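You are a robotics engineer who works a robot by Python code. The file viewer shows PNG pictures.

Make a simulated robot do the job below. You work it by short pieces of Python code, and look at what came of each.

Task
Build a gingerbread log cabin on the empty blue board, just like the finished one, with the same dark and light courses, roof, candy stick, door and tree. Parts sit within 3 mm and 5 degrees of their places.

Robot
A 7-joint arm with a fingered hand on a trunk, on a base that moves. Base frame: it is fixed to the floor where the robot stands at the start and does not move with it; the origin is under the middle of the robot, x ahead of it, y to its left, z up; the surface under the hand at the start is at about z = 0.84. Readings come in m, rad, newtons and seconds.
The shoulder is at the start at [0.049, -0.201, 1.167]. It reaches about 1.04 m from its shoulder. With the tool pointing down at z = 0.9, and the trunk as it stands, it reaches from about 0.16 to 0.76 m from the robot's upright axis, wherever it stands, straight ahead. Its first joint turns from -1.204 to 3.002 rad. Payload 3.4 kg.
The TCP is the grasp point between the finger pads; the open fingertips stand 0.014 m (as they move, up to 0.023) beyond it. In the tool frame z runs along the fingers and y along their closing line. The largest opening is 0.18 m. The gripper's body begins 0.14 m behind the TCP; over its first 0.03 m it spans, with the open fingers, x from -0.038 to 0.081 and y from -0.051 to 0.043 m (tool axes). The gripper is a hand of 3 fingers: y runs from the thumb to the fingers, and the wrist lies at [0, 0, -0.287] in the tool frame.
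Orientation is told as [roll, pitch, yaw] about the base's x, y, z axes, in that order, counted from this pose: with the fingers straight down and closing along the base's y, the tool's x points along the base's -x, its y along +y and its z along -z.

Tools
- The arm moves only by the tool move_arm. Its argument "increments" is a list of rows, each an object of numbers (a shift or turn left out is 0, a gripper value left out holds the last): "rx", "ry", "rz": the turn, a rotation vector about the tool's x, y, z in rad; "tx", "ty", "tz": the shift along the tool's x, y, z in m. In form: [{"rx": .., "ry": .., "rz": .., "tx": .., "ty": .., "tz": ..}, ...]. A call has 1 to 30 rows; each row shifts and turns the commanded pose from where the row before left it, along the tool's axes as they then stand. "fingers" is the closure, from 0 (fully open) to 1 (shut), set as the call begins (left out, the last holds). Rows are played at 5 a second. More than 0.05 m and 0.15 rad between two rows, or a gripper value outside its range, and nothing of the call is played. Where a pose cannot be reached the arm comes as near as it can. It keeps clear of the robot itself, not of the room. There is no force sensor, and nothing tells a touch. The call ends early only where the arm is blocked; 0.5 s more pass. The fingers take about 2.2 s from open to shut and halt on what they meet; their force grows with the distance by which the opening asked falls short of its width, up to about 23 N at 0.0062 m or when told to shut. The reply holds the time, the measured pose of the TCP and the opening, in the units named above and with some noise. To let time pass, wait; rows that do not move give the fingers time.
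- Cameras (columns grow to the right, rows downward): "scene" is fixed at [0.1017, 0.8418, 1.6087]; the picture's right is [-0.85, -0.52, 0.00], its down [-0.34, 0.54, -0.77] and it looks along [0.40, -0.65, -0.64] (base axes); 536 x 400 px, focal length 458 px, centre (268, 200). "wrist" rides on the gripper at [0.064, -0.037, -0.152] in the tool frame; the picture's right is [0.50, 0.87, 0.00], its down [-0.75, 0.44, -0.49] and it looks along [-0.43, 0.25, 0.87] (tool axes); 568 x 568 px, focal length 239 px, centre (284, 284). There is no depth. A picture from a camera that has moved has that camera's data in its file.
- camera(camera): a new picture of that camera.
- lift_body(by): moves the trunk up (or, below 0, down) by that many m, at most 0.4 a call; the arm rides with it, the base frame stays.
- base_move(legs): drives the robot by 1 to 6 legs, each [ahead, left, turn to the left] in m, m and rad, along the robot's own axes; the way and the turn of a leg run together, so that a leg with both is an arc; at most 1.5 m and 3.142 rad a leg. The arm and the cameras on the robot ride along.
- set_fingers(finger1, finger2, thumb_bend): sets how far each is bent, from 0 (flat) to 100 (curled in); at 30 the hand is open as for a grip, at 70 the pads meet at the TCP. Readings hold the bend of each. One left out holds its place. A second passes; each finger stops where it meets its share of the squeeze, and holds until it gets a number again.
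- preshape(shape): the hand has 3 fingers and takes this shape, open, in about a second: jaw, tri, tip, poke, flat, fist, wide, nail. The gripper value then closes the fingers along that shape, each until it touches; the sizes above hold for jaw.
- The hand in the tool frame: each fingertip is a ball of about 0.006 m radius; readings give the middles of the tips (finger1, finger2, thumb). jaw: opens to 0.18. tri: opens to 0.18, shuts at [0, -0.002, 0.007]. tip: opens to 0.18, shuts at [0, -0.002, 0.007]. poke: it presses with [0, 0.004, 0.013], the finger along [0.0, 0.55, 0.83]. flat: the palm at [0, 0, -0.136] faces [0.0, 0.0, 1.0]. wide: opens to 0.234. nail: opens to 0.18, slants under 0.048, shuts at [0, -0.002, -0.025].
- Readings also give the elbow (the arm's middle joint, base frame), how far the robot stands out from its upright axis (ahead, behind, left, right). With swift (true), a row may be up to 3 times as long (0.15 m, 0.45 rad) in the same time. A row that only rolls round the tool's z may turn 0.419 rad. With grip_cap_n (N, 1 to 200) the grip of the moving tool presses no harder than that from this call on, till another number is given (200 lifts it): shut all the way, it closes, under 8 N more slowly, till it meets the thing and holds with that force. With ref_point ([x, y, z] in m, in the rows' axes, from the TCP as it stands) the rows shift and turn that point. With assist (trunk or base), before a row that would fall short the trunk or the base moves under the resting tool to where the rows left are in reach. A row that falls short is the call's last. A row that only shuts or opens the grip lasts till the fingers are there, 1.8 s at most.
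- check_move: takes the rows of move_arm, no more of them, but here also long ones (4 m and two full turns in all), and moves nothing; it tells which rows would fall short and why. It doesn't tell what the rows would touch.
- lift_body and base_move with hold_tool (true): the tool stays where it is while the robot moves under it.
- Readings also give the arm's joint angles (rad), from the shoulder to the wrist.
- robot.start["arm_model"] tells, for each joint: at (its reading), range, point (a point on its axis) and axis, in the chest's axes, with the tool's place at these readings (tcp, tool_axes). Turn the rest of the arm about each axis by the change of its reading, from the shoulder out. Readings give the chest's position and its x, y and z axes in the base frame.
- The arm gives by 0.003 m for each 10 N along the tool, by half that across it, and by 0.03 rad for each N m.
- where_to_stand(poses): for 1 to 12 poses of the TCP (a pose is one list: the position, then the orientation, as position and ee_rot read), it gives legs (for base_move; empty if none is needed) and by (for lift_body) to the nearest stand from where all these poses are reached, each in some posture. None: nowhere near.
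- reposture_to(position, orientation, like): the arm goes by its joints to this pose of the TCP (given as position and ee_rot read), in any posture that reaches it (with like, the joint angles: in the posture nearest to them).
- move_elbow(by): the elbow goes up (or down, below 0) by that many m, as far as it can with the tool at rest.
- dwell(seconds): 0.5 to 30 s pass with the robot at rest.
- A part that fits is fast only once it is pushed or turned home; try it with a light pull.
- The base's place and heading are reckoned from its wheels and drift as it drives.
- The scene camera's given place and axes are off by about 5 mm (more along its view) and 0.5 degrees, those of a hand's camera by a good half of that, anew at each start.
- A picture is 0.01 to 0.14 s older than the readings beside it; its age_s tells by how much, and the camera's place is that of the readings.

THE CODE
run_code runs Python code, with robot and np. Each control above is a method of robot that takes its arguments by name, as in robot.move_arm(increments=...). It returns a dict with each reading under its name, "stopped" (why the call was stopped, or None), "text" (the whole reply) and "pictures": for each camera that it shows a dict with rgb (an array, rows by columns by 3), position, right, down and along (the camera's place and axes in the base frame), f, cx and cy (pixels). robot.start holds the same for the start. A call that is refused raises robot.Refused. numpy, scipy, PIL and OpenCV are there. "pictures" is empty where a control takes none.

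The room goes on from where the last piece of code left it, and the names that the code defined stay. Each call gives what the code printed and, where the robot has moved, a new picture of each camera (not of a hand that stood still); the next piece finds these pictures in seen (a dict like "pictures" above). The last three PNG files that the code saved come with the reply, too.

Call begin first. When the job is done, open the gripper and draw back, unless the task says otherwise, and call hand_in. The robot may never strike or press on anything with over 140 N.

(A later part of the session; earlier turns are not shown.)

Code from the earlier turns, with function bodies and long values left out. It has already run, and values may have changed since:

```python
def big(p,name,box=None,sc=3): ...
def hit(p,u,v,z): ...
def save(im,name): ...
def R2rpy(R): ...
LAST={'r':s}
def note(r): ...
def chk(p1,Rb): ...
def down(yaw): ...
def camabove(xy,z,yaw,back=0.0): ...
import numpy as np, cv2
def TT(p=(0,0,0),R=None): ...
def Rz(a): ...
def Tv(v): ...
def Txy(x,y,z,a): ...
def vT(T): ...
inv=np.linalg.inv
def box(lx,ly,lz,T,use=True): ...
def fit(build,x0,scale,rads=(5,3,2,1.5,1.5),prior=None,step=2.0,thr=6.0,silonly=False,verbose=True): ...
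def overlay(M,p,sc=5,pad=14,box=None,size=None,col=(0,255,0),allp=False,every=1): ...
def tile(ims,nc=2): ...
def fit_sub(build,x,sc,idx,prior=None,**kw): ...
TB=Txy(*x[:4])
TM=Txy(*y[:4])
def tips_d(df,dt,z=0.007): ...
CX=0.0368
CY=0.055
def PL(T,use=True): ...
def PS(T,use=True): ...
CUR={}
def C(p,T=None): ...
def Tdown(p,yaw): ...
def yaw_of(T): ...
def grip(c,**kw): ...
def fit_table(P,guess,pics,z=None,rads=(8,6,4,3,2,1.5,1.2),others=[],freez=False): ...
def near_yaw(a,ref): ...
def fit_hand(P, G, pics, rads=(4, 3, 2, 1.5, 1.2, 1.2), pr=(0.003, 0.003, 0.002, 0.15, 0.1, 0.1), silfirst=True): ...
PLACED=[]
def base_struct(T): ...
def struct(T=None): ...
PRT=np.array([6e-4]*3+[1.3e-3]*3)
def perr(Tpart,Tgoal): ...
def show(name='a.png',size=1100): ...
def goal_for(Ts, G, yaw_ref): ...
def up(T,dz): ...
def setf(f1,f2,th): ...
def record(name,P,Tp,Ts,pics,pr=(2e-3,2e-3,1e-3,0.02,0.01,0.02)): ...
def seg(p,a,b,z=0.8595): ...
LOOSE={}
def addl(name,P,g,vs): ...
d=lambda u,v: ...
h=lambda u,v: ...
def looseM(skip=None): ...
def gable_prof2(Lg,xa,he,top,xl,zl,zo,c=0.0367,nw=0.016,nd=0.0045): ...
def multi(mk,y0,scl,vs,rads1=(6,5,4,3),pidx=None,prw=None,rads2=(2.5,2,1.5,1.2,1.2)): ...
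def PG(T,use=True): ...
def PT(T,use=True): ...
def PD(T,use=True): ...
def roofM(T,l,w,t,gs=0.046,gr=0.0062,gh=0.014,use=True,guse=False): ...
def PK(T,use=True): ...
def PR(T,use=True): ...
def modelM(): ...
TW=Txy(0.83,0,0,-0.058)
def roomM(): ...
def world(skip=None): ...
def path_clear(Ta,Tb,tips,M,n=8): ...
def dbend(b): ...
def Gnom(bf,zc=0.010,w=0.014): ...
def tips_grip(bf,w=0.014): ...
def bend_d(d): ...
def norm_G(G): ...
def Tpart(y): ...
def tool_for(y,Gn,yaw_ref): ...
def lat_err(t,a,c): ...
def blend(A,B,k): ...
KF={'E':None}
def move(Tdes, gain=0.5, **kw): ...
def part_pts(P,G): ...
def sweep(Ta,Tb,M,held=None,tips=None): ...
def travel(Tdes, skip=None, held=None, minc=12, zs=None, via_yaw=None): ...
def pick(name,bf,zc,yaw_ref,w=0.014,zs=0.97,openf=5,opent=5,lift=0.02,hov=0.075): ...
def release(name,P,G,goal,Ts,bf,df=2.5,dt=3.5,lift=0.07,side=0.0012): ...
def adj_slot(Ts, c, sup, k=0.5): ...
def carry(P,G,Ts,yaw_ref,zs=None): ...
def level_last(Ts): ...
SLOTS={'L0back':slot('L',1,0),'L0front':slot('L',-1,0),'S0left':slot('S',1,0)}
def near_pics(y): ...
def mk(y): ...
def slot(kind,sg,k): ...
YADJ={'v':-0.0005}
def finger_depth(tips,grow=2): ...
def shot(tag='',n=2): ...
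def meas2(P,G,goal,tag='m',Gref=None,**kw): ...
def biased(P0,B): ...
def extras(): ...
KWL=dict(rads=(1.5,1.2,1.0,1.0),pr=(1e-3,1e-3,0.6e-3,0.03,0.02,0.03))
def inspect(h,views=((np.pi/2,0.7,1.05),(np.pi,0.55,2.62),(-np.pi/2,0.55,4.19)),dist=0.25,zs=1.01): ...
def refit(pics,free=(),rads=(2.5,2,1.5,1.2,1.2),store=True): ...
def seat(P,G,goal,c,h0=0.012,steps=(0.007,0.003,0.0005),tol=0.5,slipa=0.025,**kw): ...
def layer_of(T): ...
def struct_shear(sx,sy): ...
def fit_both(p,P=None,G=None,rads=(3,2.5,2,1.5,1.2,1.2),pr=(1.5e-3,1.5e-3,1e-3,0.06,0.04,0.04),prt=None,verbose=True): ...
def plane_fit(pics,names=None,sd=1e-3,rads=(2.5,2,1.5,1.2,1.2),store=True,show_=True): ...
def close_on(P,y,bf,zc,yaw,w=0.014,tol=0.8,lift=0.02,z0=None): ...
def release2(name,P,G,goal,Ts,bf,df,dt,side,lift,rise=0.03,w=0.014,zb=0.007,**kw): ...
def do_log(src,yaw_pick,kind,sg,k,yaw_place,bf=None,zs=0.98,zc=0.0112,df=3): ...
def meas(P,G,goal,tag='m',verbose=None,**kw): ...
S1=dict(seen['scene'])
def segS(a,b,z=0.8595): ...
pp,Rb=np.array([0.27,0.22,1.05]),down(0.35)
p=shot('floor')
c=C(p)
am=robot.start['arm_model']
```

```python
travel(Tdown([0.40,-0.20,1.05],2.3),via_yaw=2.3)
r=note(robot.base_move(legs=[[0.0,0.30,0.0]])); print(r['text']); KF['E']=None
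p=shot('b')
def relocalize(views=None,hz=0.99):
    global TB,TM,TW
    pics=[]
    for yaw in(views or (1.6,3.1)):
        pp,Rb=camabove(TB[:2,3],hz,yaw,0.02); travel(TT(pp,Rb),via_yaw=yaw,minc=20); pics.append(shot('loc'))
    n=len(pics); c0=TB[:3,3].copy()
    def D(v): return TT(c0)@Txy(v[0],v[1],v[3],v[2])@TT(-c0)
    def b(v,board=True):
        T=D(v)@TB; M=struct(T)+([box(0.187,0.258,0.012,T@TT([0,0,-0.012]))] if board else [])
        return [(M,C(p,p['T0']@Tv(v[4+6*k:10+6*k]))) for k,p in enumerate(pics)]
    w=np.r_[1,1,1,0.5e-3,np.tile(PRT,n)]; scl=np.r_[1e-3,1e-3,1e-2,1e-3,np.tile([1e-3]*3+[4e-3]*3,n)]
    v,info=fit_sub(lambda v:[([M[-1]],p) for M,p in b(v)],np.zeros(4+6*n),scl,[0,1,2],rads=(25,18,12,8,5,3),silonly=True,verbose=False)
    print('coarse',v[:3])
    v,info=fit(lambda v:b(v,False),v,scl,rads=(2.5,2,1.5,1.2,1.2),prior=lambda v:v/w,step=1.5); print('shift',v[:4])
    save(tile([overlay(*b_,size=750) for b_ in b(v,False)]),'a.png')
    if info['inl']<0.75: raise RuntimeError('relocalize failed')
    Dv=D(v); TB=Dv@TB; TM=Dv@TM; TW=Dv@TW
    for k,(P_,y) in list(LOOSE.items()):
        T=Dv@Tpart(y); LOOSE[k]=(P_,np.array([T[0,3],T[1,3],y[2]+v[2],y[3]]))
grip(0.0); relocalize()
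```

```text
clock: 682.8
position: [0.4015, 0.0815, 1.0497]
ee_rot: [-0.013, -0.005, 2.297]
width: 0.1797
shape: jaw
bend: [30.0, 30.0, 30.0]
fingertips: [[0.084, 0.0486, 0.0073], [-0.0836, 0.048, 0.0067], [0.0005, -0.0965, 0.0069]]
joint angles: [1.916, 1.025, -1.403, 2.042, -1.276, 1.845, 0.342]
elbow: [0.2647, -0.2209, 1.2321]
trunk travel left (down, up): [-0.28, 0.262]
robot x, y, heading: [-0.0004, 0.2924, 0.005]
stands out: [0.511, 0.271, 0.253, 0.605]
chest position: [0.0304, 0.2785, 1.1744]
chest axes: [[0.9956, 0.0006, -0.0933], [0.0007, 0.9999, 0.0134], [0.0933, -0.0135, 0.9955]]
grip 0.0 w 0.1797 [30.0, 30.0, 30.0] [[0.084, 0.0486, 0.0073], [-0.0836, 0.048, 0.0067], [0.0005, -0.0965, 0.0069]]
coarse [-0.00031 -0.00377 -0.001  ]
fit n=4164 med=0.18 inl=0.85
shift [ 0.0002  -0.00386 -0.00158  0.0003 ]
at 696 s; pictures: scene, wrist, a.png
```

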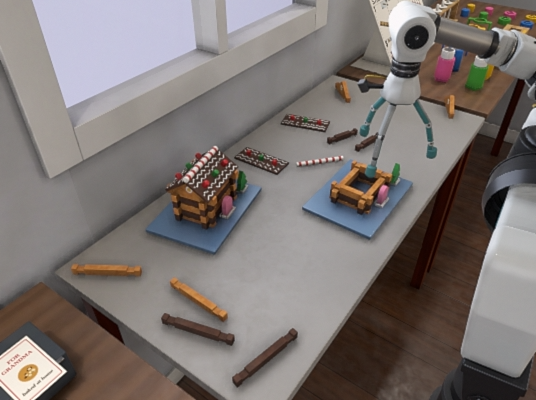

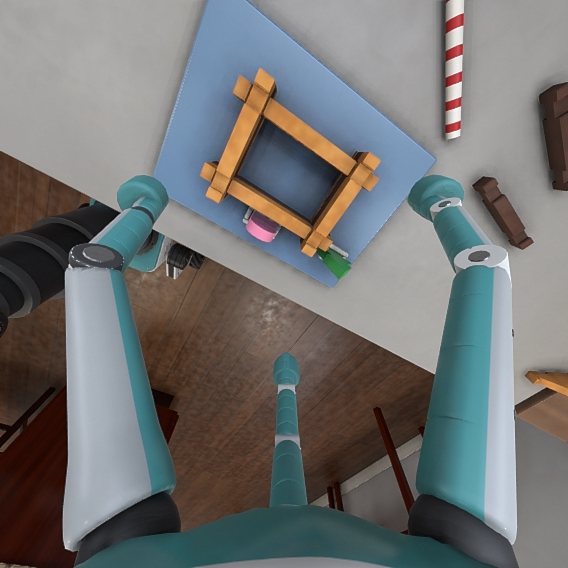

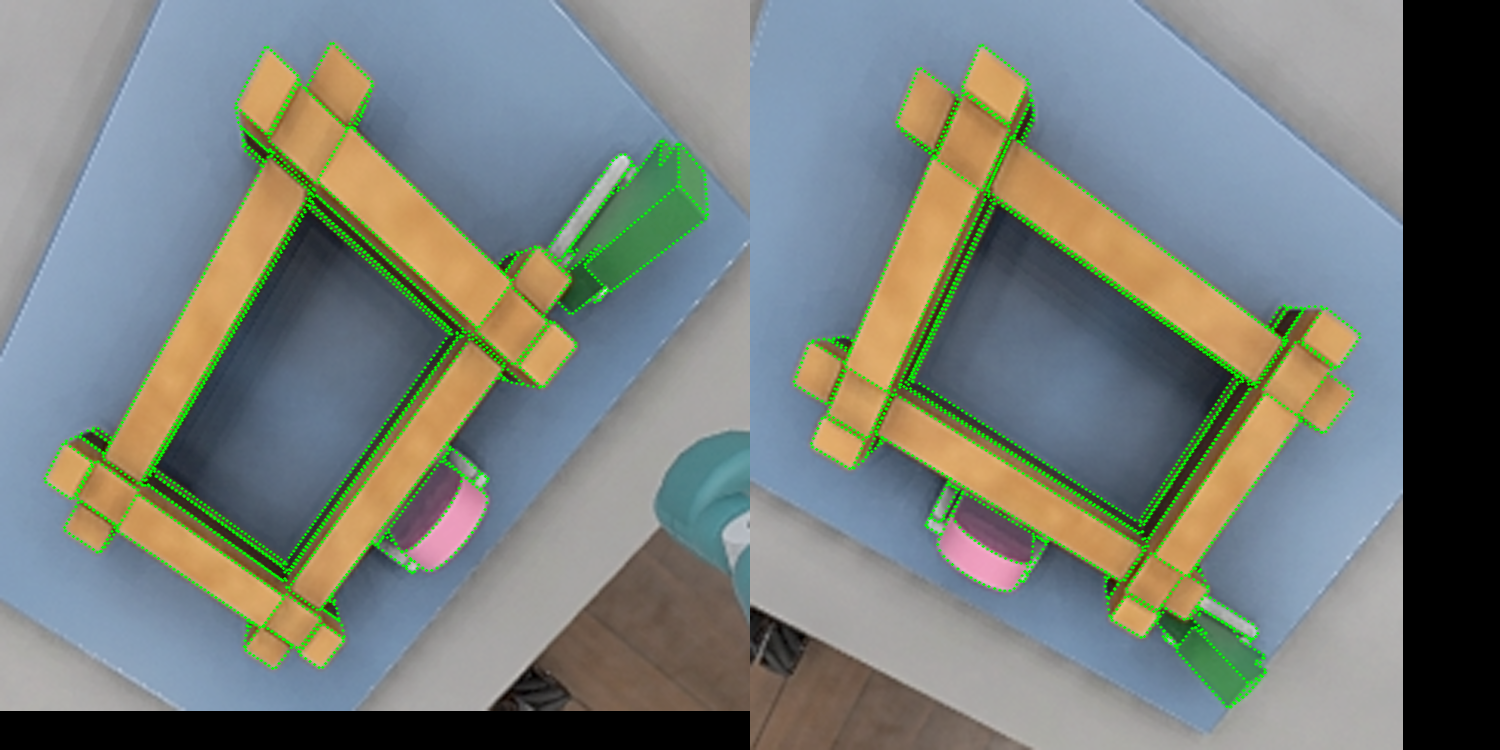

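```python
travel(Tdown([0.42,0.40,1.0],2.62),via_yaw=2.62); p1=shot('left1')
travel(Tdown([0.52,0.42,1.03],2.62),via_yaw=2.62); p2=shot('left2')
for n in('DL3','DL4','LL3','LL4'):
    print(n,end=' '); y,info=fit_table(PL,LOOSE[n][1],[p1,p2],0.8502,rads=(8,6,4,3,2,1.5,1.2)); LOOSE[n]=(PL,y)
M=sum([PL(Tpart(LOOSE[n][1])) for n in('DL3','DL4','LL3','LL4')],[])
save(tile([overlay(M,C(p),size=750) for p in(p1,p2)]),'a.png')
grip(0.75)
for n in('DL3','DL4','LL3','LL4'):
    y=LOOSE[n][1]
    for yr in(y[2],y[2]+np.pi):
        Td=tool_for(y,Gnom(62,0.0112),yr); print(n,round(yaw_of(Td),2),sweep(up(Td,0.075),Td,world(n),tips=tips_d(dbend(56),0.027)),chk(Td[:3,3],Td[:3,:3]).split('\n')[0][:150])
```

```text
DL3 table fit [ 0.4981  0.4719 -2.9252  0.8502] n 490 med 0.20 inl 0.89
DL4 table fit [ 0.3546  0.451  -1.8394  0.8502] n 353 med 0.09 inl 0.96
LL3 table fit [0.5425 0.4152 3.05   0.8502] n 497 med 0.45 inl 0.72
LL4 table fit [ 0.7606  0.4559 -2.6569  0.8502] n 75 med 0.22 inl 0.88
grip 0.75 w 0.0459 [60.0, 60.0, 60.0] [[0.0252, 0.0144, 0.0069], [-0.0249, 0.0155, 0.0069], [0.0, -0.0286, 0.0068]]
DL3 3.36 (1.8, 20) every row is in reach
DL3 0.22 (-0.4, 20) every row is in reach
DL4 4.44 (30.8, 19) every row is in reach
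DL4 1.3 (25.4, 19) every row is in reach
LL3 3.05 (11.1, 19) every row is in reach
LL3 6.19 (12.2, 19) every row is in reach
LL4 3.63 (8.1, 79) would fall short: row 4 (row 4: joint 2, 4 at its end (1 is at the shoulder); short by 0.071 m and 0.227 rad; the last pose is in reach with the trunk
LL4 0.48 (42.0, 79) would fall short: row 7, 8 (row 7: joint 2, 4 at its end (1 is at the shoulder); short by 0.035 m and 0.262 rad; the last pose is in reach with the tr
at 707 s; pictures: scene, wrist, a.png
```

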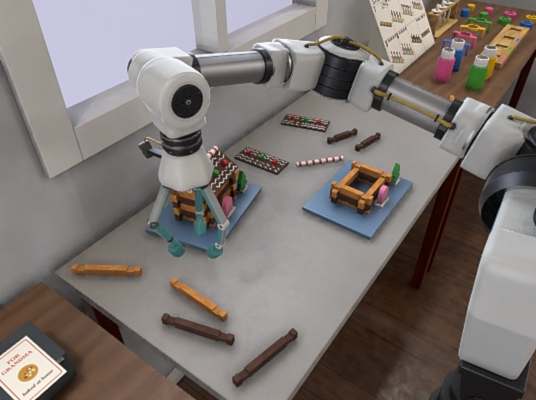

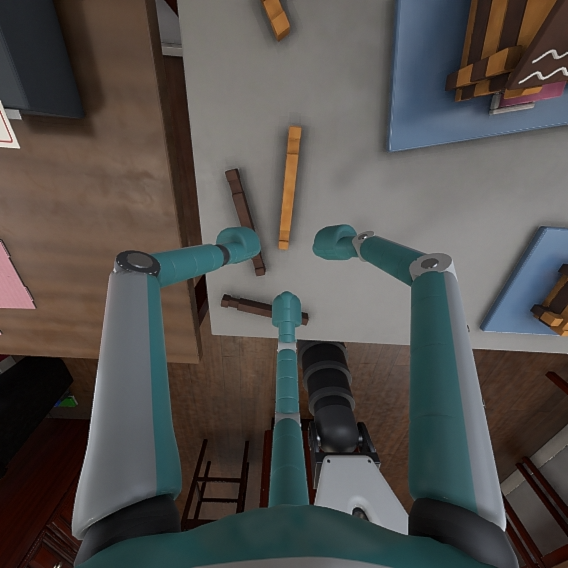

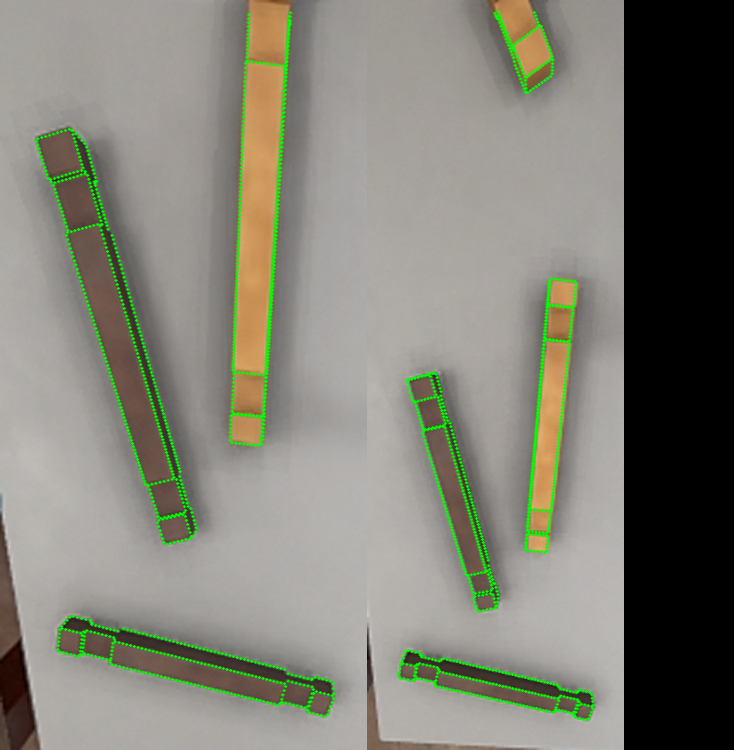

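```python
do_log('DL4',1.3,'L',1,2,np.pi/2,zs=0.99)
```

```text
setf [56.0, 56.0, 62.0] [[32.1, 18.9, 7.5], [-31.9, 18.8, 7.7], [-0.5, -24.0, 6.8]] w 0.0388 None
DL4 yaw 1.30 approach clearance (27.5, 19)
table fit [ 0.3544  0.4513 -1.8395  0.8502] n 269 med 0.08 inl 0.96
table fit [ 0.3527  0.4516 -1.8397  0.8498] n 323 med 0.08 inl 0.95
table fit [ 0.3542  0.4505 -1.8405  0.8497] n 358 med 0.09 inl 0.91
  err [ 0.2  0.9 -0.4  4.3 -0.2  0.4]
table fit [ 0.3539  0.4507 -1.8396  0.8502] n 351 med 0.09 inl 0.90
  err [ 0.1  0.4 -0.1 -8.  -0.4  0.2]
in hand mm [-0.09 -0.86 11.34] deg [ 0.19  0.17 -0.03] n 480 med 0.07 inl 0.90 sd [0.11 0.1  0.41 6.05 6.98 1.86]
  bias [ 0.  -0.  -0.1 -4.7  3.4 -0.7]
setf [61.0, 61.0, 65.0] [[24.1, 12.1, 6.8], [-22.6, 14.6, 6.6], [0.6, -18.2, 6.9]] w 0.0245 None
setf [62.0, 62.0, 66.0] [[22.4, 11.5, 6.8], [-20.4, 12.8, 7.3], [0.1, -14.7, 6.7]] w 0.02 None
setf [62.0, 62.0, 70.0] [[21.0, 12.9, 8.4], [-21.6, 13.4, 8.8], [0.0, -10.2, 8.1]] w 0.0165 None
in hand mm [-0.01  1.84 11.48] deg [-0.12  0.14 -0.51] n 421 med 0.09 inl 0.87 sd [0.11 0.12 0.45 6.82 7.38 2.04]
in hand mm [-0.02  1.95 11.7 ] deg [-1.52 -0.08 -0.64] n 426 med 0.09 inl 0.89 sd [0.11 0.12 0.44 7.05 7.29 2.02]
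[61.0, 61.0, 70.0] [[0.0212, 0.0141, 0.0071], [-0.0216, 0.0134, 0.0088], [-0.0006, -0.0092, 0.0089]]
support offsets mm [[-0.43, 0.77], [0.17, 0.34]]
seat clearance (np.float64(7.0), 74, 1, 39)
m mm [-0.4  0.9 58.3] deg [-0.5 -0.4 -0.2] | hand [-0.1  1.9 11.6] [-1.6 -0.4 -0.7] | corr [ 0.5 -0.3 -0.4] lean [-0.  -0.2] s0.91 h0.93
m mm [ 1.   0.6 29. ] deg [0.3 0.2 0.1] | hand [-0.1  1.9 11.6] [-1.5 -0.4 -0.7] | corr [-0.9 -0.2 -0. ] lean [-0.1 -0.1] s0.85 h0.96
door/tree clearance (81.7, 1)
align mm [ 0.4 -0.5 12. ] deg [-0.1  0.   0.1] | hand [-0.1  1.9 11.6] [-1.3 -0.3 -0.7] | corr [-0.2 -0.1 -0.2] lean [-0.  -0.1] s0.84 h0.95
align mm [ 0.3 -0.5 12. ] deg [-0.1  0.1  0.1] | hand [-0.1  1.9 11.7] [-1.4 -0.3 -0.7] | corr [-0.3 -0.  -0.3] lean [-0.1  0. ] s0.84 h0.95
align mm [-0.6  0.4 11.6] deg [-0.1  0.1  0.1] | hand [-0.1  1.9 11.7] [-1.4 -0.3 -0.7] | corr [-0.8  0.2  0.8] lean [-0.  -0.2] s0.86 h0.95
align mm [-0.5 -0.1 12.3] deg [-0.1  0.1  0.1] | hand [-0.1  1.9 11.7] [-1.4 -0.3 -0.7] | corr [-0.8 -0.7 -0.4] lean [-0.1 -0.2] s0.86 h0.95
down7 mm [0.  0.6 7.5] deg [ 0.1 -0.1 -0.3] | hand [-0.1  1.9 11.7] [-1.3 -0.3 -0.7] | corr [-0.1 -0.1  0.2] lean [-0.  -0.2] s0.83 h0.94
down3 mm [-0.2  0.2  3.7] deg [ 0.  -0.1 -0.3] | hand [-0.1  1.9 11.7] [-1.3 -0.3 -0.7] | corr [-0.1 -0.8 -0.2] lean [-0.  -0.1] s0.82 h0.93
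down0 mm [-0.2  0.4 -0.2] deg [ 0.  -0.  -0.2] | hand [-0.1  2.  11.8] [-1.4 -0.3 -0.6] | corr [-0.8 -0.5  0.2] lean [0.1 0.1] s0.82 h0.92
setf [59.0, 59.0, 65.0] [[27.8, 16.9, 7.4], [-26.4, 14.7, 7.4], [0.0, -17.1, 7.5]] w 0.028 None
released mm [-0.5  0.3 -0.1] deg [ 0.  -0.2 -0.3] | hand [-0.3  2.1 11.9] [-1.4 -0.5 -0.7] | corr [-0.8 -0.5  0.2] lean [0.1 0.2] s0.81 h0.87
gaps fingers -0.3 thumb 6.9 side 2.0
at release [ 0.4  0.1 -0.1] [-0.   0.2 -0.1]
L1back[-0.3  0.3] L1front[-0.8 -0.4] S1left[-0.1 -0.4] S1right[-0.3 -0.1] L2back[ 1.2 -0.1] corr [ 0.1 -1.2  0.2] inl 0.82
at 745 s; pictures: scene, wrist, a.png
```

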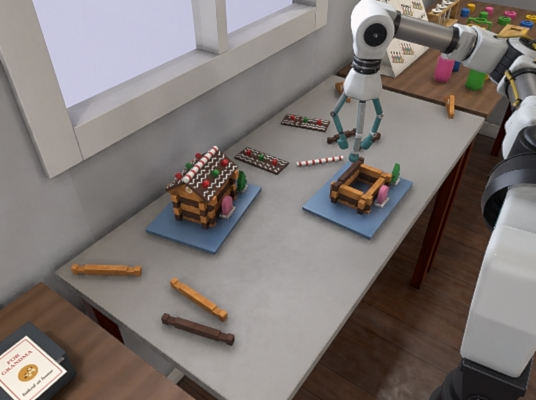

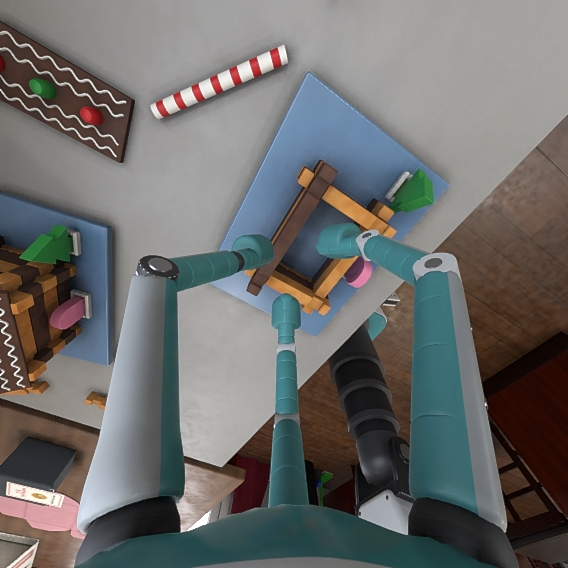

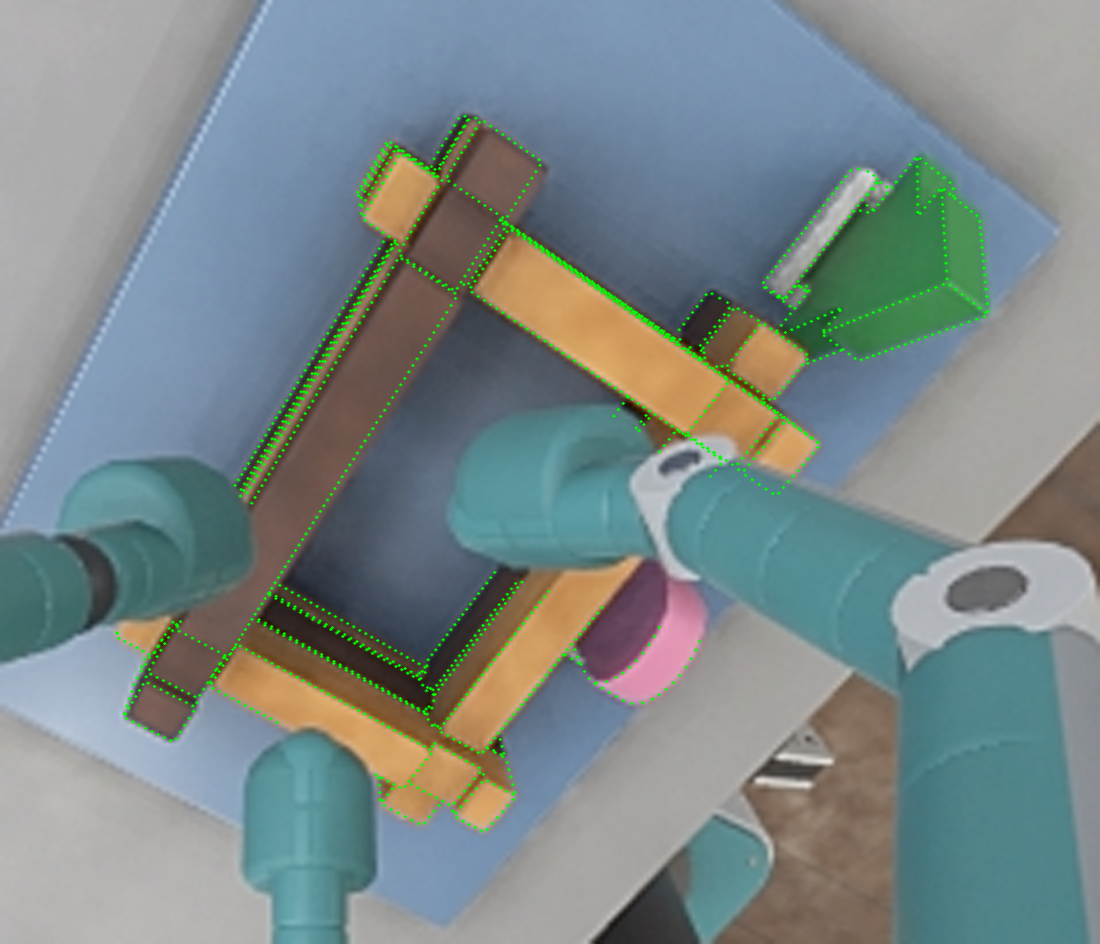

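```python
def release2(name,P,G,goal,Ts,bf,df,dt,side,lift,rise=0.03,w=0.014,zb=0.007,gapf=0.0022,**kw):
    yc=G[1,3]+G[1,2]*(zb-G[2,3])/G[2,2]
    bt=int(np.floor(bend_d(-(yc-w/2-0.006-0.0045)))); bo=int(round(bend_d(2*(yc+w/2+0.006+gapf))))
    setf(bo,bo,bt); G2,t,a=meas(P,G,goal,'released',**kw); Tp=CUR['T']@G2; p1=CUR['p']
    tp=np.array(LAST['r']['fingertips']); yc=G2[1,3]+G2[1,2]*(zb-G2[2,3])/G2[2,2]
    gf=tp[:2,1].min()-0.006-(yc+w/2); gt=(yc-w/2)-(tp[2,1]+0.006); side=float(np.clip((gt-gf)/2,0,0.002)) if gf<0.0025 else 0
    print('gaps fingers %.1f thumb %.1f side %.1f'%(gf*1e3,gt*1e3,side*1e3))
    T1=CUR['T']@TT([0,side,0])
    move(up(T1,0.002),gain=1.0); move(up(T1,rise),step=0.006); move(up(T1,lift)); p2=shot('after')
    Tp=inv(TB)@Tp
    if (inv(Ts)@Tp)[0,0]<0: Tp=Tp@TT(R=Rz(np.pi))
    t,a=perr(Tp,Ts); print('at release',t.round(1),a.round(1))
    if abs(t[2])<1.5 and np.abs(a[:2]).max()<2.5: Tp=Ts@Txy(t[0]/1000,t[1]/1000,0,np.radians(a[2]))
    else: print('NOT LEVEL')
    PLACED.append((name,P,Tp))
def do_log(src,yaw_pick,kind,sg,k,yaw_place,bf=None,zs=0.99,zc=0.0112,openf=5,opent=5):
    bf=bf or (62 if kind=='L' else 67)
    name=kind+str(k)+({1:'back',-1:'front'} if kind=='L' else {1:'left',-1:'right'})[sg]
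    sup=['S%dleft'%(k-1),'S%dright'%(k-1)] if kind=='L' else ['L%dback'%k,'L%dfront'%k]
    c=CY if kind=='L' else CX
    YADJ['v']=-0.0005 if kind=='L' else 0.0005
    if src is not None:
        P0,G=pick(src,bf,zc,yaw_pick,zs=zs,openf=openf,opent=opent); Bs=Tv(vT(CUR['bias'])*0.8); CUR['held']=(P0,biased(P0,Bs),G@inv(Bs))
    P0,P,G=CUR['held']
    Ts=slot(kind,sg,k); Ta=adj_slot(Ts,c,sup,0.6); SLOTS[name]=Ts
    G,goal=carry(P,G,Ta,yaw_place,zs=zs); CUR['held']=(P0,P,G); CUR['goal']=goal
    cl=sweep(up(goal,0.028)@inv(G),goal@inv(G),extras(),held=part_pts(P,G)); print('door/tree clearance',cl)
    if cl[0]<3: raise RuntimeError('door/tree clearance')
    G=seat(P,G,goal,c,**KWL); CUR['held']=(P0,P,G)
    release2(name,P,G,goal,Ts,bf,0,0,0,0.07,rise=0.024,gapf=0.003 if kind=='L' else 0.0017,**KWL)
    PLACED[-1]=(name,P0,PLACED[-1][2]); CUR['held']=None
    plane_fit([CUR['p']],names=[n for n,_,_ in PLACED[-5:]],sd=0.5e-3,rads=(1.5,1.2,1.0,1.0),store=False); show()
PLACED[-1]=('L2back',PL,SLOTS['L2back']@TT([0.0003,0.0001,0]))
pics=inspect(0.035,zs=1.02)
B=refit(pics,free=('L2back',),rads=(2.5,2,1.5,1.2,1.2)); save(tile([overlay(*b_,size=750) for b_ in B]),'a.png')
```

```text
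grip 0.0 w 0.1797 [30.0, 30.0, 29.0] [[0.0836, 0.0477, 0.0065], [-0.084, 0.0478, 0.0071], [0.0001, -0.0973, 0.0072]]
grip 0.75 w 0.0434 [60.0, 60.0, 60.0] [[0.0247, 0.0148, 0.0061], [-0.0247, 0.0148, 0.0081], [0.0001, -0.0295, 0.0087]]
fit n=7391 med=0.19 inl=0.86
L0back    mm [-0.56 -0.03 -0.29] deg [-0.   -0.   -0.34]
L0front   mm [-0.19  0.56 -0.31] deg [-0.    0.   -0.22]
S0left    mm [-0.41 -0.12 -0.28] deg [ 0.   -0.   -0.04]
S0right   mm [-0.72  0.04 -0.26] deg [-0.   -0.   -0.11]
door      mm [-0.54  0.04 -0.07] deg [ 0.1  -0.52 -0.19]
tree      mm [ 0.88  0.12 -0.26] deg [ 0.11 -0.85 -0.58]
L1back    mm [ 0.75  0.62 -0.29] deg [-0.  0.  0.]
L1front   mm [ 0.17  0.89 -0.27] deg [-0.   -0.01 -0.08]
S1left    mm [-0.08  0.28 -0.38] deg [0.   0.   0.14]
S1right   mm [-0.43  0.43 -0.36] deg [-0.    0.   -0.03]
L2back    mm [ 0.86  0.08 -0.49] deg [ 0.45 -0.17 -0.16]
at 773 s; pictures: scene, wrist, a.png
```

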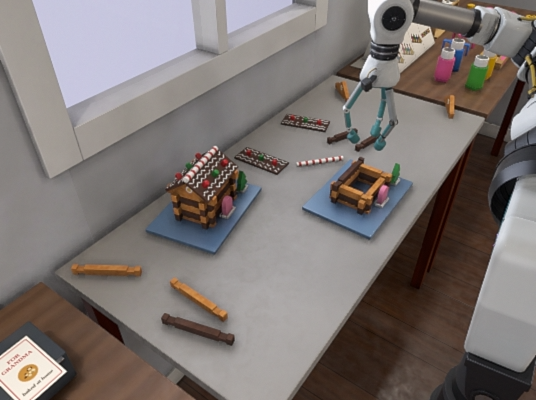

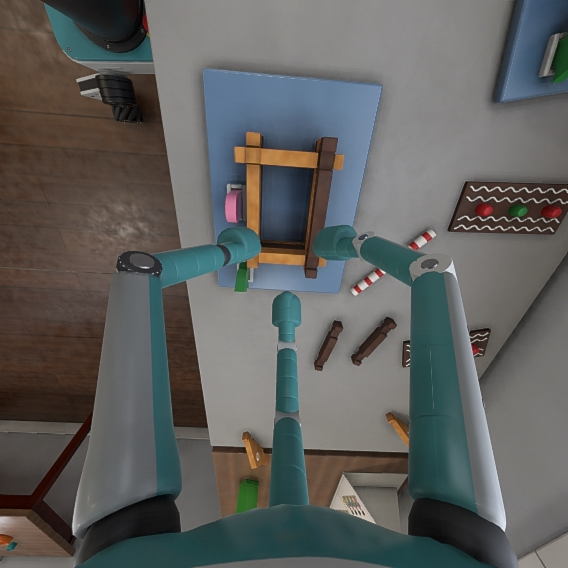

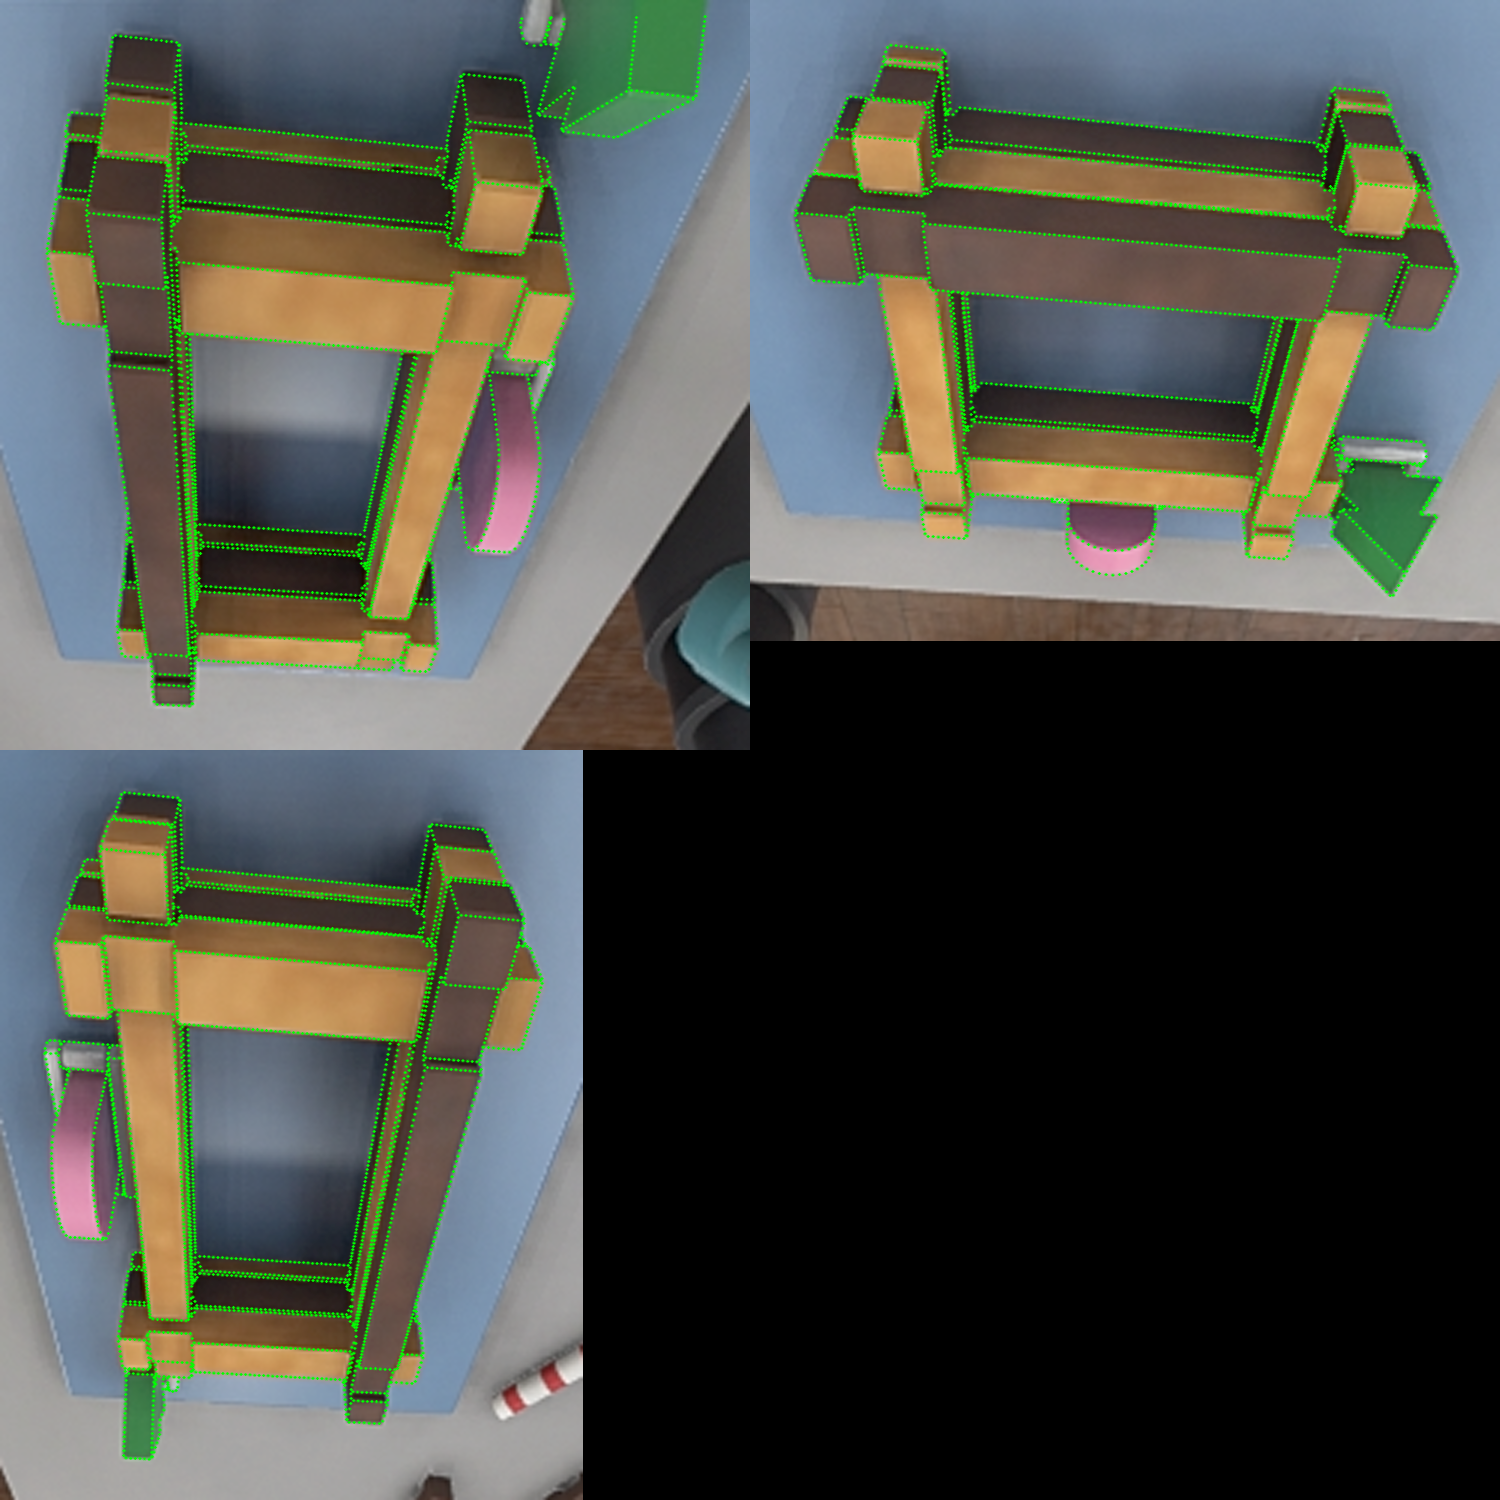

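```python
do_log('DL3',3.36,'L',-1,2,np.pi/2,bf=63,openf=4,opent=5)
```

```text
setf [59.0, 59.0, 62.0] [[26.9, 15.8, 7.0], [-26.8, 15.7, 8.0], [0.2, -24.4, 7.7]] w 0.0333 None
DL3 yaw 3.36 approach clearance (3.5, 19)
Traceback (most recent call last):
  File "code77", line 2, in <module>
    do_log('DL3',3.36,'L',-1,2,np.pi/2,bf=63,openf=4,opent=5)
    ~~~~~~^^^^^^^^^^^^^^^^^^^^^^^^^^^^^^^^^^^^^^^^^^^^^^^^^^^
  File "code76", line 24, in do_log
    P0,G=pick(src,bf,zc,yaw_pick,zs=zs,openf=openf,opent=opent); Bs=Tv(vT(CUR['bias'])*0.8); CUR['held']=(P0,biased(P0,Bs),G@inv(Bs))
         ~~~~^^^^^^^^^^^^^^^^^^^^^^^^^^^^^^^^^^^^^^^^^^^^^^^^^^
  File "code44", line 50, in pick
    if c[0]<4: raise RuntimeError('approach')
               ^^^^^^^^^^^^^^^^^^^^^^^^^^^^^^
RuntimeError: approach
at 774 s; pictures: scene, wrist
```

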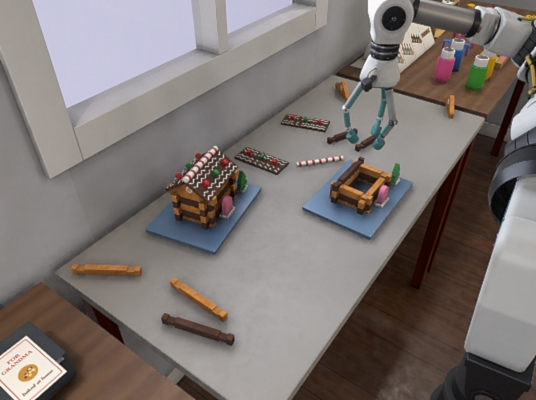

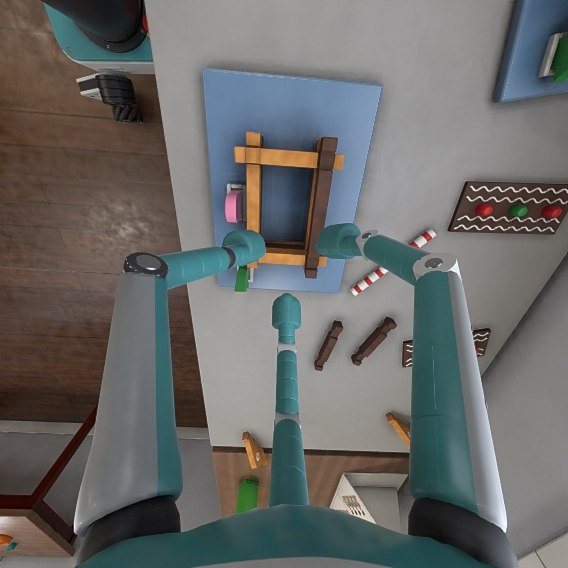

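```python
do_log('DL3',3.36,'L',-1,2,np.pi/2,bf=63,openf=3,opent=5)
```

```text
setf [60.0, 60.0, 62.0] [[25.1, 14.7, 7.3], [-24.7, 15.4, 8.4], [0.2, -24.4, 7.7]] w 0.0315 None
DL3 yaw 3.36 approach clearance (4.0, 19)
table fit [ 0.4993  0.4726 -2.9281  0.8505] n 264 med 0.09 inl 0.94
table fit [ 0.4992  0.4723 -2.9267  0.8491] n 310 med 0.07 inl 0.89
table fit [ 0.4994  0.4723 -2.9271  0.8501] n 364 med 0.08 inl 0.90
  err [-0.4 -0.4  0.4 -2.2  3.6 -2.4]
in hand mm [ 0.36 -1.15 10.96] deg [ 0.02  0.47 -0.2 ] n 509 med 0.09 inl 0.93 sd [0.1  0.1  0.39 6.09 6.79 1.79]
  bias [ 0.  -0.  -0.1 -1.8  4.6 -1. ]
setf [62.0, 62.0, 65.0] [[22.0, 13.1, 6.5], [-21.7, 12.8, 8.3], [0.5, -18.1, 8.0]] w 0.0214 None
setf [63.0, 63.0, 66.0] [[19.0, 12.0, 7.2], [-18.4, 11.3, 7.6], [-0.2, -15.8, 7.9]] w 0.0181 None
setf [63.0, 63.0, 69.0] [[18.8, 11.3, 7.4], [-19.4, 12.0, 7.0], [0.3, -11.2, 8.9]] w 0.0145 None
in hand mm [ 0.64  0.07 11.21] deg [ 0.08  0.35 -0.02] n 431 med 0.08 inl 0.90 sd [0.11 0.11 0.43 6.88 7.18 1.92]
in hand mm [ 0.58  0.07 11.5 ] deg [ 0.55  0.49 -0.14] n 441 med 0.10 inl 0.84 sd [0.1  0.11 0.43 7.37 7.16 2.  ]
[63.0, 63.0, 69.0] [[0.0188, 0.0113, 0.0074], [-0.0191, 0.0118, 0.0073], [0.0003, -0.0112, 0.0089]]
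support offsets mm [[0.19, 0.08], [0.45, 0.43]]
seat clearance (np.float64(6.3), 71, 0, 1)
m mm [ 1.5 -1.4 61.4] deg [-0.4  0.2 -0.1] | hand [ 1.   0.1 11.6] [ 0.6  0.6 -0.2] | corr [-0.  -0.3  0.1] lean [-0.2 -0.9] s0.89 h0.97
m mm [-0.  -0.2 27.9] deg [ 0.3  0.1 -0.1] | hand [ 1.2  0.1 11.5] [ 0.6  0.6 -0.2] | corr [-0.  -0.1 -0.5] lean [-0.1 -0.5] s0.89 h0.94
door/tree clearance (6.0, 0)
align mm [-0.4  1.4 12.1] deg [-0.   0.1 -0.1] | hand [ 1.2  0.1 11.4] [ 0.6  0.5 -0.2] | corr [-0.2 -0.5 -0. ] lean [ 0.1 -0.5] s0.86 h0.94
align mm [-0.2  0.3 12.8] deg [ 0.2  0.1 -0.1] | hand [ 1.2  0.  11.3] [ 0.7  0.5 -0.2] | corr [ 0.4 -1.2  0.3] lean [-0.  -0.6] s0.88 h0.96
down7 mm [0.6 0.1 5.8] deg [ 0.1 -0.  -0.1] | hand [ 1.2  0.1 11.3] [ 0.7  0.5 -0.2] | corr [ 0.7 -0.3  0.3] lean [ 0.  -0.6] s0.88 h0.94
down3 mm [0.3 0.1 3. ] deg [-0.1 -0.  -0.1] | hand [ 1.2  0.1 11.4] [ 0.5  0.5 -0.2] | corr [-0.2 -1.  -0.4] lean [-0.  -0.7] s0.91 h0.96
down0 mm [-0.1  0.2  0.9] deg [ 0.3 -0.4 -0.1] | hand [ 1.2  0.  11.2] [ 0.9  0.2 -0.2] | corr [-0.1 -0.4 -0.1] lean [ 0.1 -0.2] s0.89 h0.90
setf [59.0, 59.0, 65.0] [[27.0, 15.8, 6.8], [-26.6, 15.3, 8.9], [-0.4, -18.1, 7.1]] w 0.0276 None
released mm [-0.1  0.2  1. ] deg [-0.2 -0.6  0. ] | hand [ 1.2  0.  11.3] [ 0.4 -0.1 -0.1] | corr [-0.1 -0.4 -0.1] lean [ 0.1 -0.3] s0.91 h0.89
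gaps fingers 2.2 thumb 5.2 side 1.5
at release [ 0.3 -0.1  1. ] [ 0.2  0.6 -0.1]
L1front[-0.7  0.1] S1left[-0.1 -0. ] S1right[-0.4  0.1] L2back[0.  0.1] L2front[-0.1  0.5] corr [ 0.4 -0.7  0. ] inl 0.86
at 809 s; pictures: scene, wrist, a.png
```

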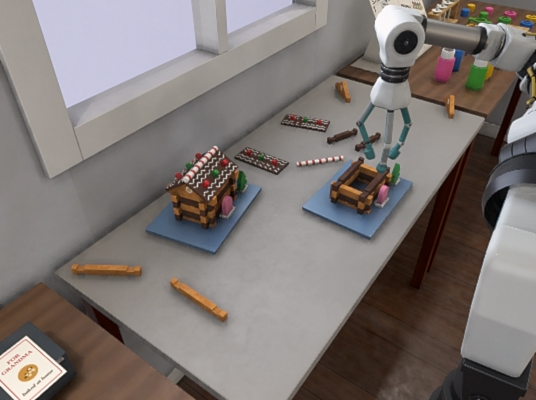

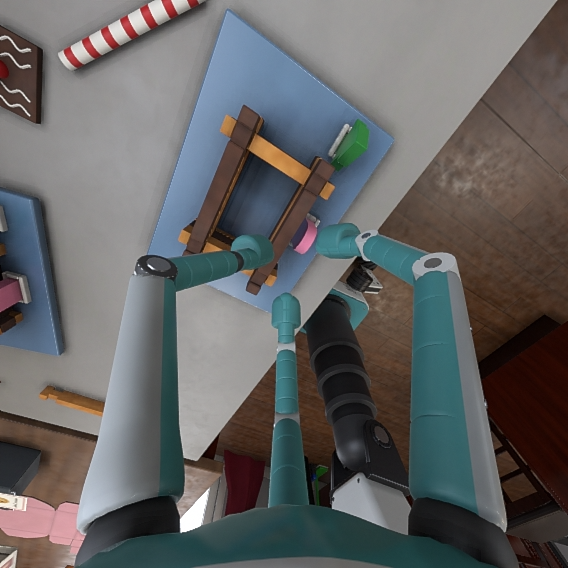

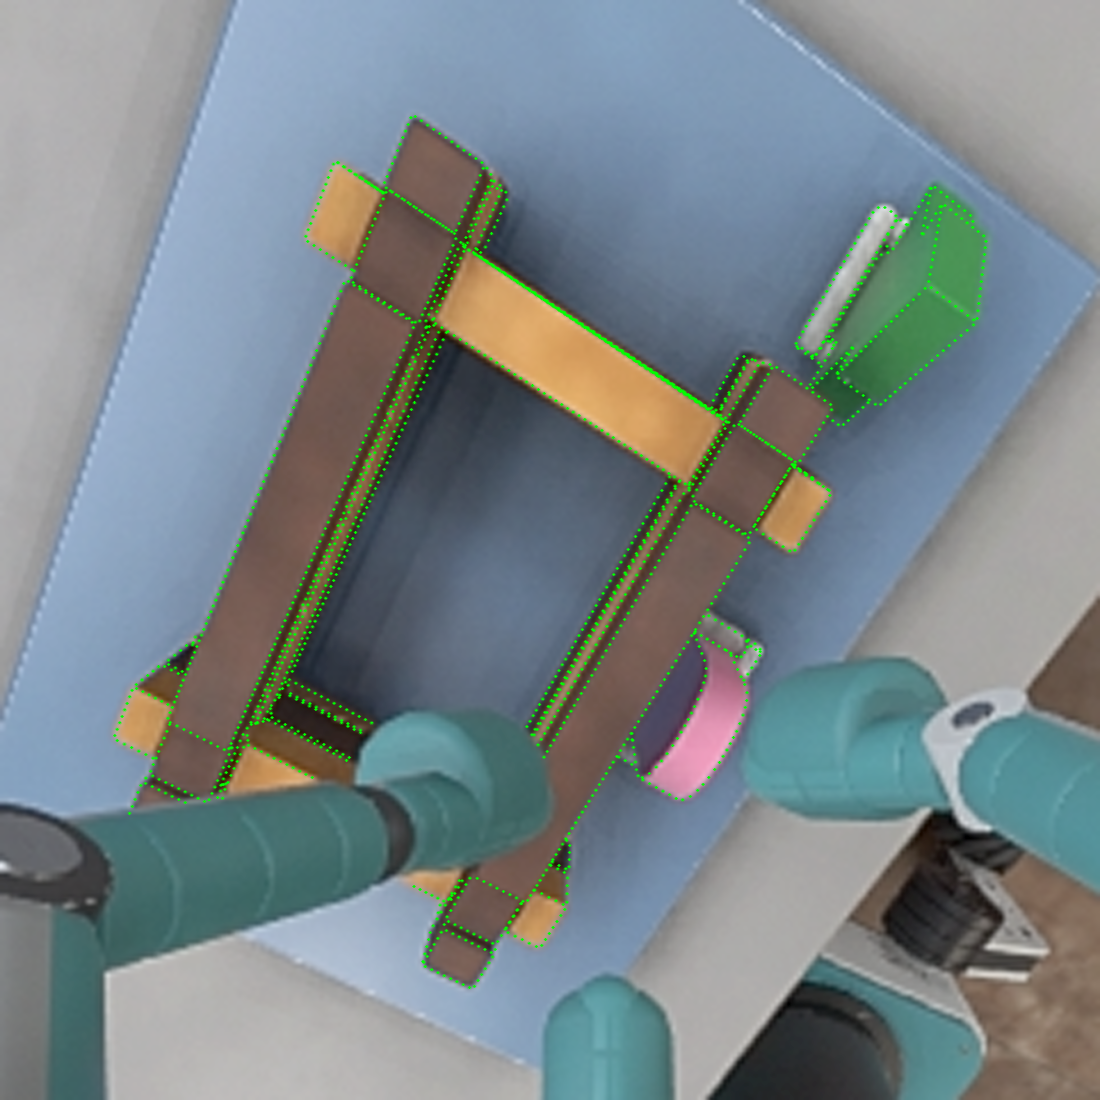

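```python
do_log('DS2',4.45,'S',1,2,np.pi,zs=1.0)
```

```text
setf [62.0, 62.0, 60.0] [[21.1, 12.6, 6.8], [-20.7, 11.6, 7.0], [-1.0, -29.1, 6.9]] w 0.0312 None
DS2 yaw 4.45 approach clearance (23.9, 0)
Traceback (most recent call last):
  File "code44", line 51, in pick
    travel(up(Td,hov),zs=zs)
    ~~~~~~^^^^^^^^^^^^^^^^^^
  File "code44", line 43, in travel
    if np.linalg.norm(v[:3])>0.001 or np.linalg.norm(v[3:])>0.01: move(L,step=0.035)
                                                                  ~~~~^^^^^^^^^^^^^^
  File "code44", line 8, in move
    KF['E']=None; r=rel(Tdes,Tnow=Tn,**kw); KF['E']=Tdes.copy(); return r
                    ~~~^^^^^^^^^^^^^^^^^^^
  File "code28", line 21, in rel
    if 'every row' not in t: raise RuntimeError(t)
                             ^^^^^^^^^^^^^^^^^^^^^
RuntimeError: would fall short: row 13 (row 13: joint 7 at its end (1 is at the shoulder); short by 0.008 m and 0.07 rad; another posture of the arm reaches the last pose; with assist the robot looks for a place from which the rows are in reach)
fingertips at the last pose, as now bent (base frame): [[0.5, -0.306, 0.993], [0.489, -0.346, 0.992], [0.455, -0.316, 0.993]]
at 814 s; pictures: scene, wrist
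```

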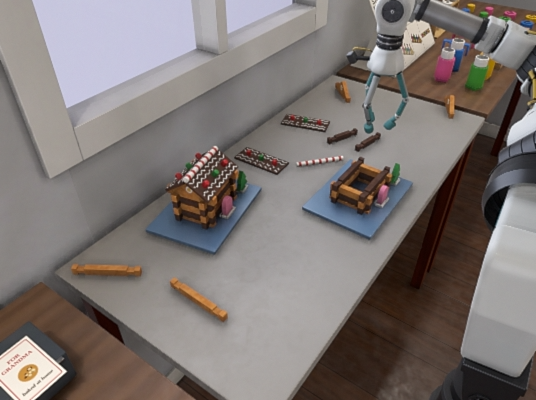

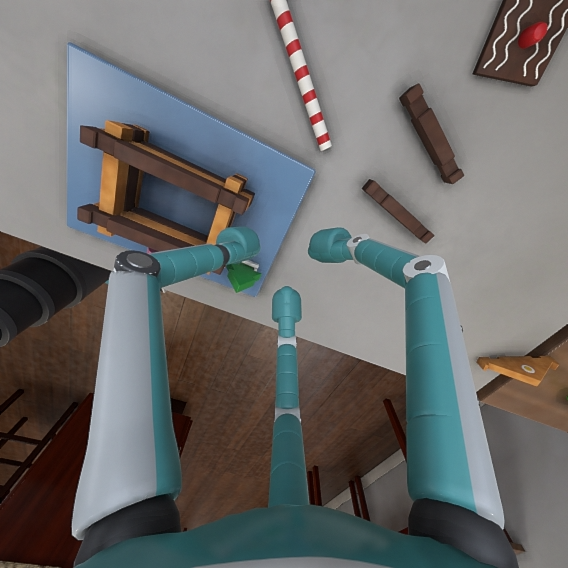

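```python
CUR['yaw']=yaw_of(CUR['T']); KF['E']=None
do_log('DS2',1.31,'S',1,2,np.pi,zs=1.0)
```

```text
setf [62.0, 62.0, 60.0] [[21.1, 12.6, 6.8], [-20.7, 11.6, 7.0], [-1.0, -29.1, 6.9]] w 0.0313 None
DS2 yaw 1.31 approach clearance (16.2, 0)
table fit [ 0.4766 -0.3229 -1.8339  0.8504] n 215 med 0.08 inl 0.91
table fit [ 0.4753 -0.3225 -1.8328  0.8501] n 266 med 0.07 inl 0.91
table fit [ 0.4759 -0.3229 -1.8333  0.8505] n 295 med 0.09 inl 0.90
  err [-0.6  1.8 -1.5 -0.8  2.  -1.1]
table fit [ 0.4765 -0.3225 -1.8333  0.8501] n 294 med 0.09 inl 0.88
  err [ 0.5  0.5 -1.  -1.1  1.4 -1. ]
table fit [ 0.4767 -0.3233 -1.8342  0.8499] n 296 med 0.09 inl 0.89
  err [-0.1  0.5 -0.2 -1.   2.3 -1.1]
in hand mm [ 0.24 -5.64 11.66] deg [-0.    1.24 -0.27] n 402 med 0.11 inl 0.94 sd [0.14 0.09 0.39 6.95 7.58 2.11]
  bias [ 0.2 -0.  -0.2 -1.1 19.3 -3.6]
setf [66.0, 66.0, 63.0] [[12.4, 7.9, 7.3], [-14.3, 8.0, 8.1], [0.1, -22.2, 7.0]] w 0.0177 None
setf [67.0, 67.0, 64.0] [[11.0, 7.2, 7.2], [-12.4, 6.9, 8.3], [-0.5, -19.7, 7.6]] w 0.0142 None
setf [67.0, 67.0, 67.0] [[11.6, 7.1, 7.9], [-10.5, 8.7, 7.8], [0.0, -14.8, 9.4]] w 0.0104 None
in hand mm [ 0.33 -3.86 12.04] deg [-0.01  1.45  0.2 ] n 349 med 0.11 inl 0.92 sd [0.13 0.1  0.42 7.89 7.71 2.18]
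in hand mm [ 0.29 -3.85 12.35] deg [-0.3   2.39  0.31] n 345 med 0.12 inl 0.95 sd [0.13 0.1  0.41 7.96 7.93 2.2 ]
[67.0, 67.0, 67.0] [[0.0116, 0.0071, 0.0079], [-0.011, 0.0065, 0.0071], [0.0, -0.0148, 0.0094]]
support offsets mm [[0.07, 0.86], [0.17, 0.29]]
seat clearance (np.float64(3.0), 77, 1, 39)
m mm [-0.7  0.4 60.2] deg [ 0.2 -0.2  0. ] | hand [ 0.2 -4.  12. ] [-0.5  1.7  0.5] | corr [-0.5 -0.6  0.5] lean [-0.   0.5] s0.88 h0.96
m mm [-0.6  0.  28.1] deg [-0.2 -0.   0.1] | hand [ 0.2 -4.  12.1] [-0.5  1.6  0.6] | corr [-0.5 -0.3 -0.1] lean [0.1 0.6] s0.88 h0.95
door/tree clearance (36.9, 0)
align mm [-0.  -0.  10.5] deg [0.1 0.  0. ] | hand [ 0.2 -4.  12.2] [-0.2  1.6  0.5] | corr [-0.6 -0.  -0. ] lean [0.1 0.6] s0.90 h0.95
align mm [ 0.3  0.2 11.6] deg [0.1 0.1 0. ] | hand [ 0.2 -4.  12.3] [-0.2  1.6  0.5] | corr [-0.3  0.1  0.1] lean [0.1 0.7] s0.90 h0.95
down7 mm [-0.7  0.8  7. ] deg [ 0.2  0.  -0. ] | hand [ 0.2 -4.  12.2] [-0.1  1.6  0.5] | corr [0.4 0.2 0.2] lean [0.1 0.7] s0.91 h0.94
down3 mm [0.2 0.4 3.2] deg [0.3 0.1 0. ] | hand [ 0.2 -4.  12.2] [0.  1.7 0.5] | corr [-0.5 -0.1  0.5] lean [0.2 0.8] s0.89 h0.94
down0 mm [0.6 0.5 0.9] deg [-0.3 -0.1  0. ] | hand [ 0.2 -4.  12.2] [-0.2  1.7  0.5] | corr [ 0.7 -0.2 -0.8] lean [0.3 0.8] s0.87 h0.93
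setf [63.0, 63.0, 64.0] [[18.8, 10.5, 6.4], [-19.7, 10.3, 7.8], [-0.3, -22.3, 8.5]] w 0.0235 None
released mm [1.  0.7 0.4] deg [-0.1 -0.5 -0.2] | hand [ 0.6 -4.2 13.1] [0.  1.2 0.3] | corr [ 0.8 -0.2 -1.1] lean [0.3 0.8] s0.89 h0.96
gaps fingers 1.5 thumb 5.1 side 1.8
at release [1.1 1.  0.4] [-0.1 -0.5  0.1]
S1left[-0.   0.3] S1right[-0.3  0.7] L2back[0.8 1.3] L2front[-0.   0.9] S2left[0.6 0.6] corr [0.7 0.1 0.2] inl 0.88
at 852 s; pictures: scene, wrist, a.png
```

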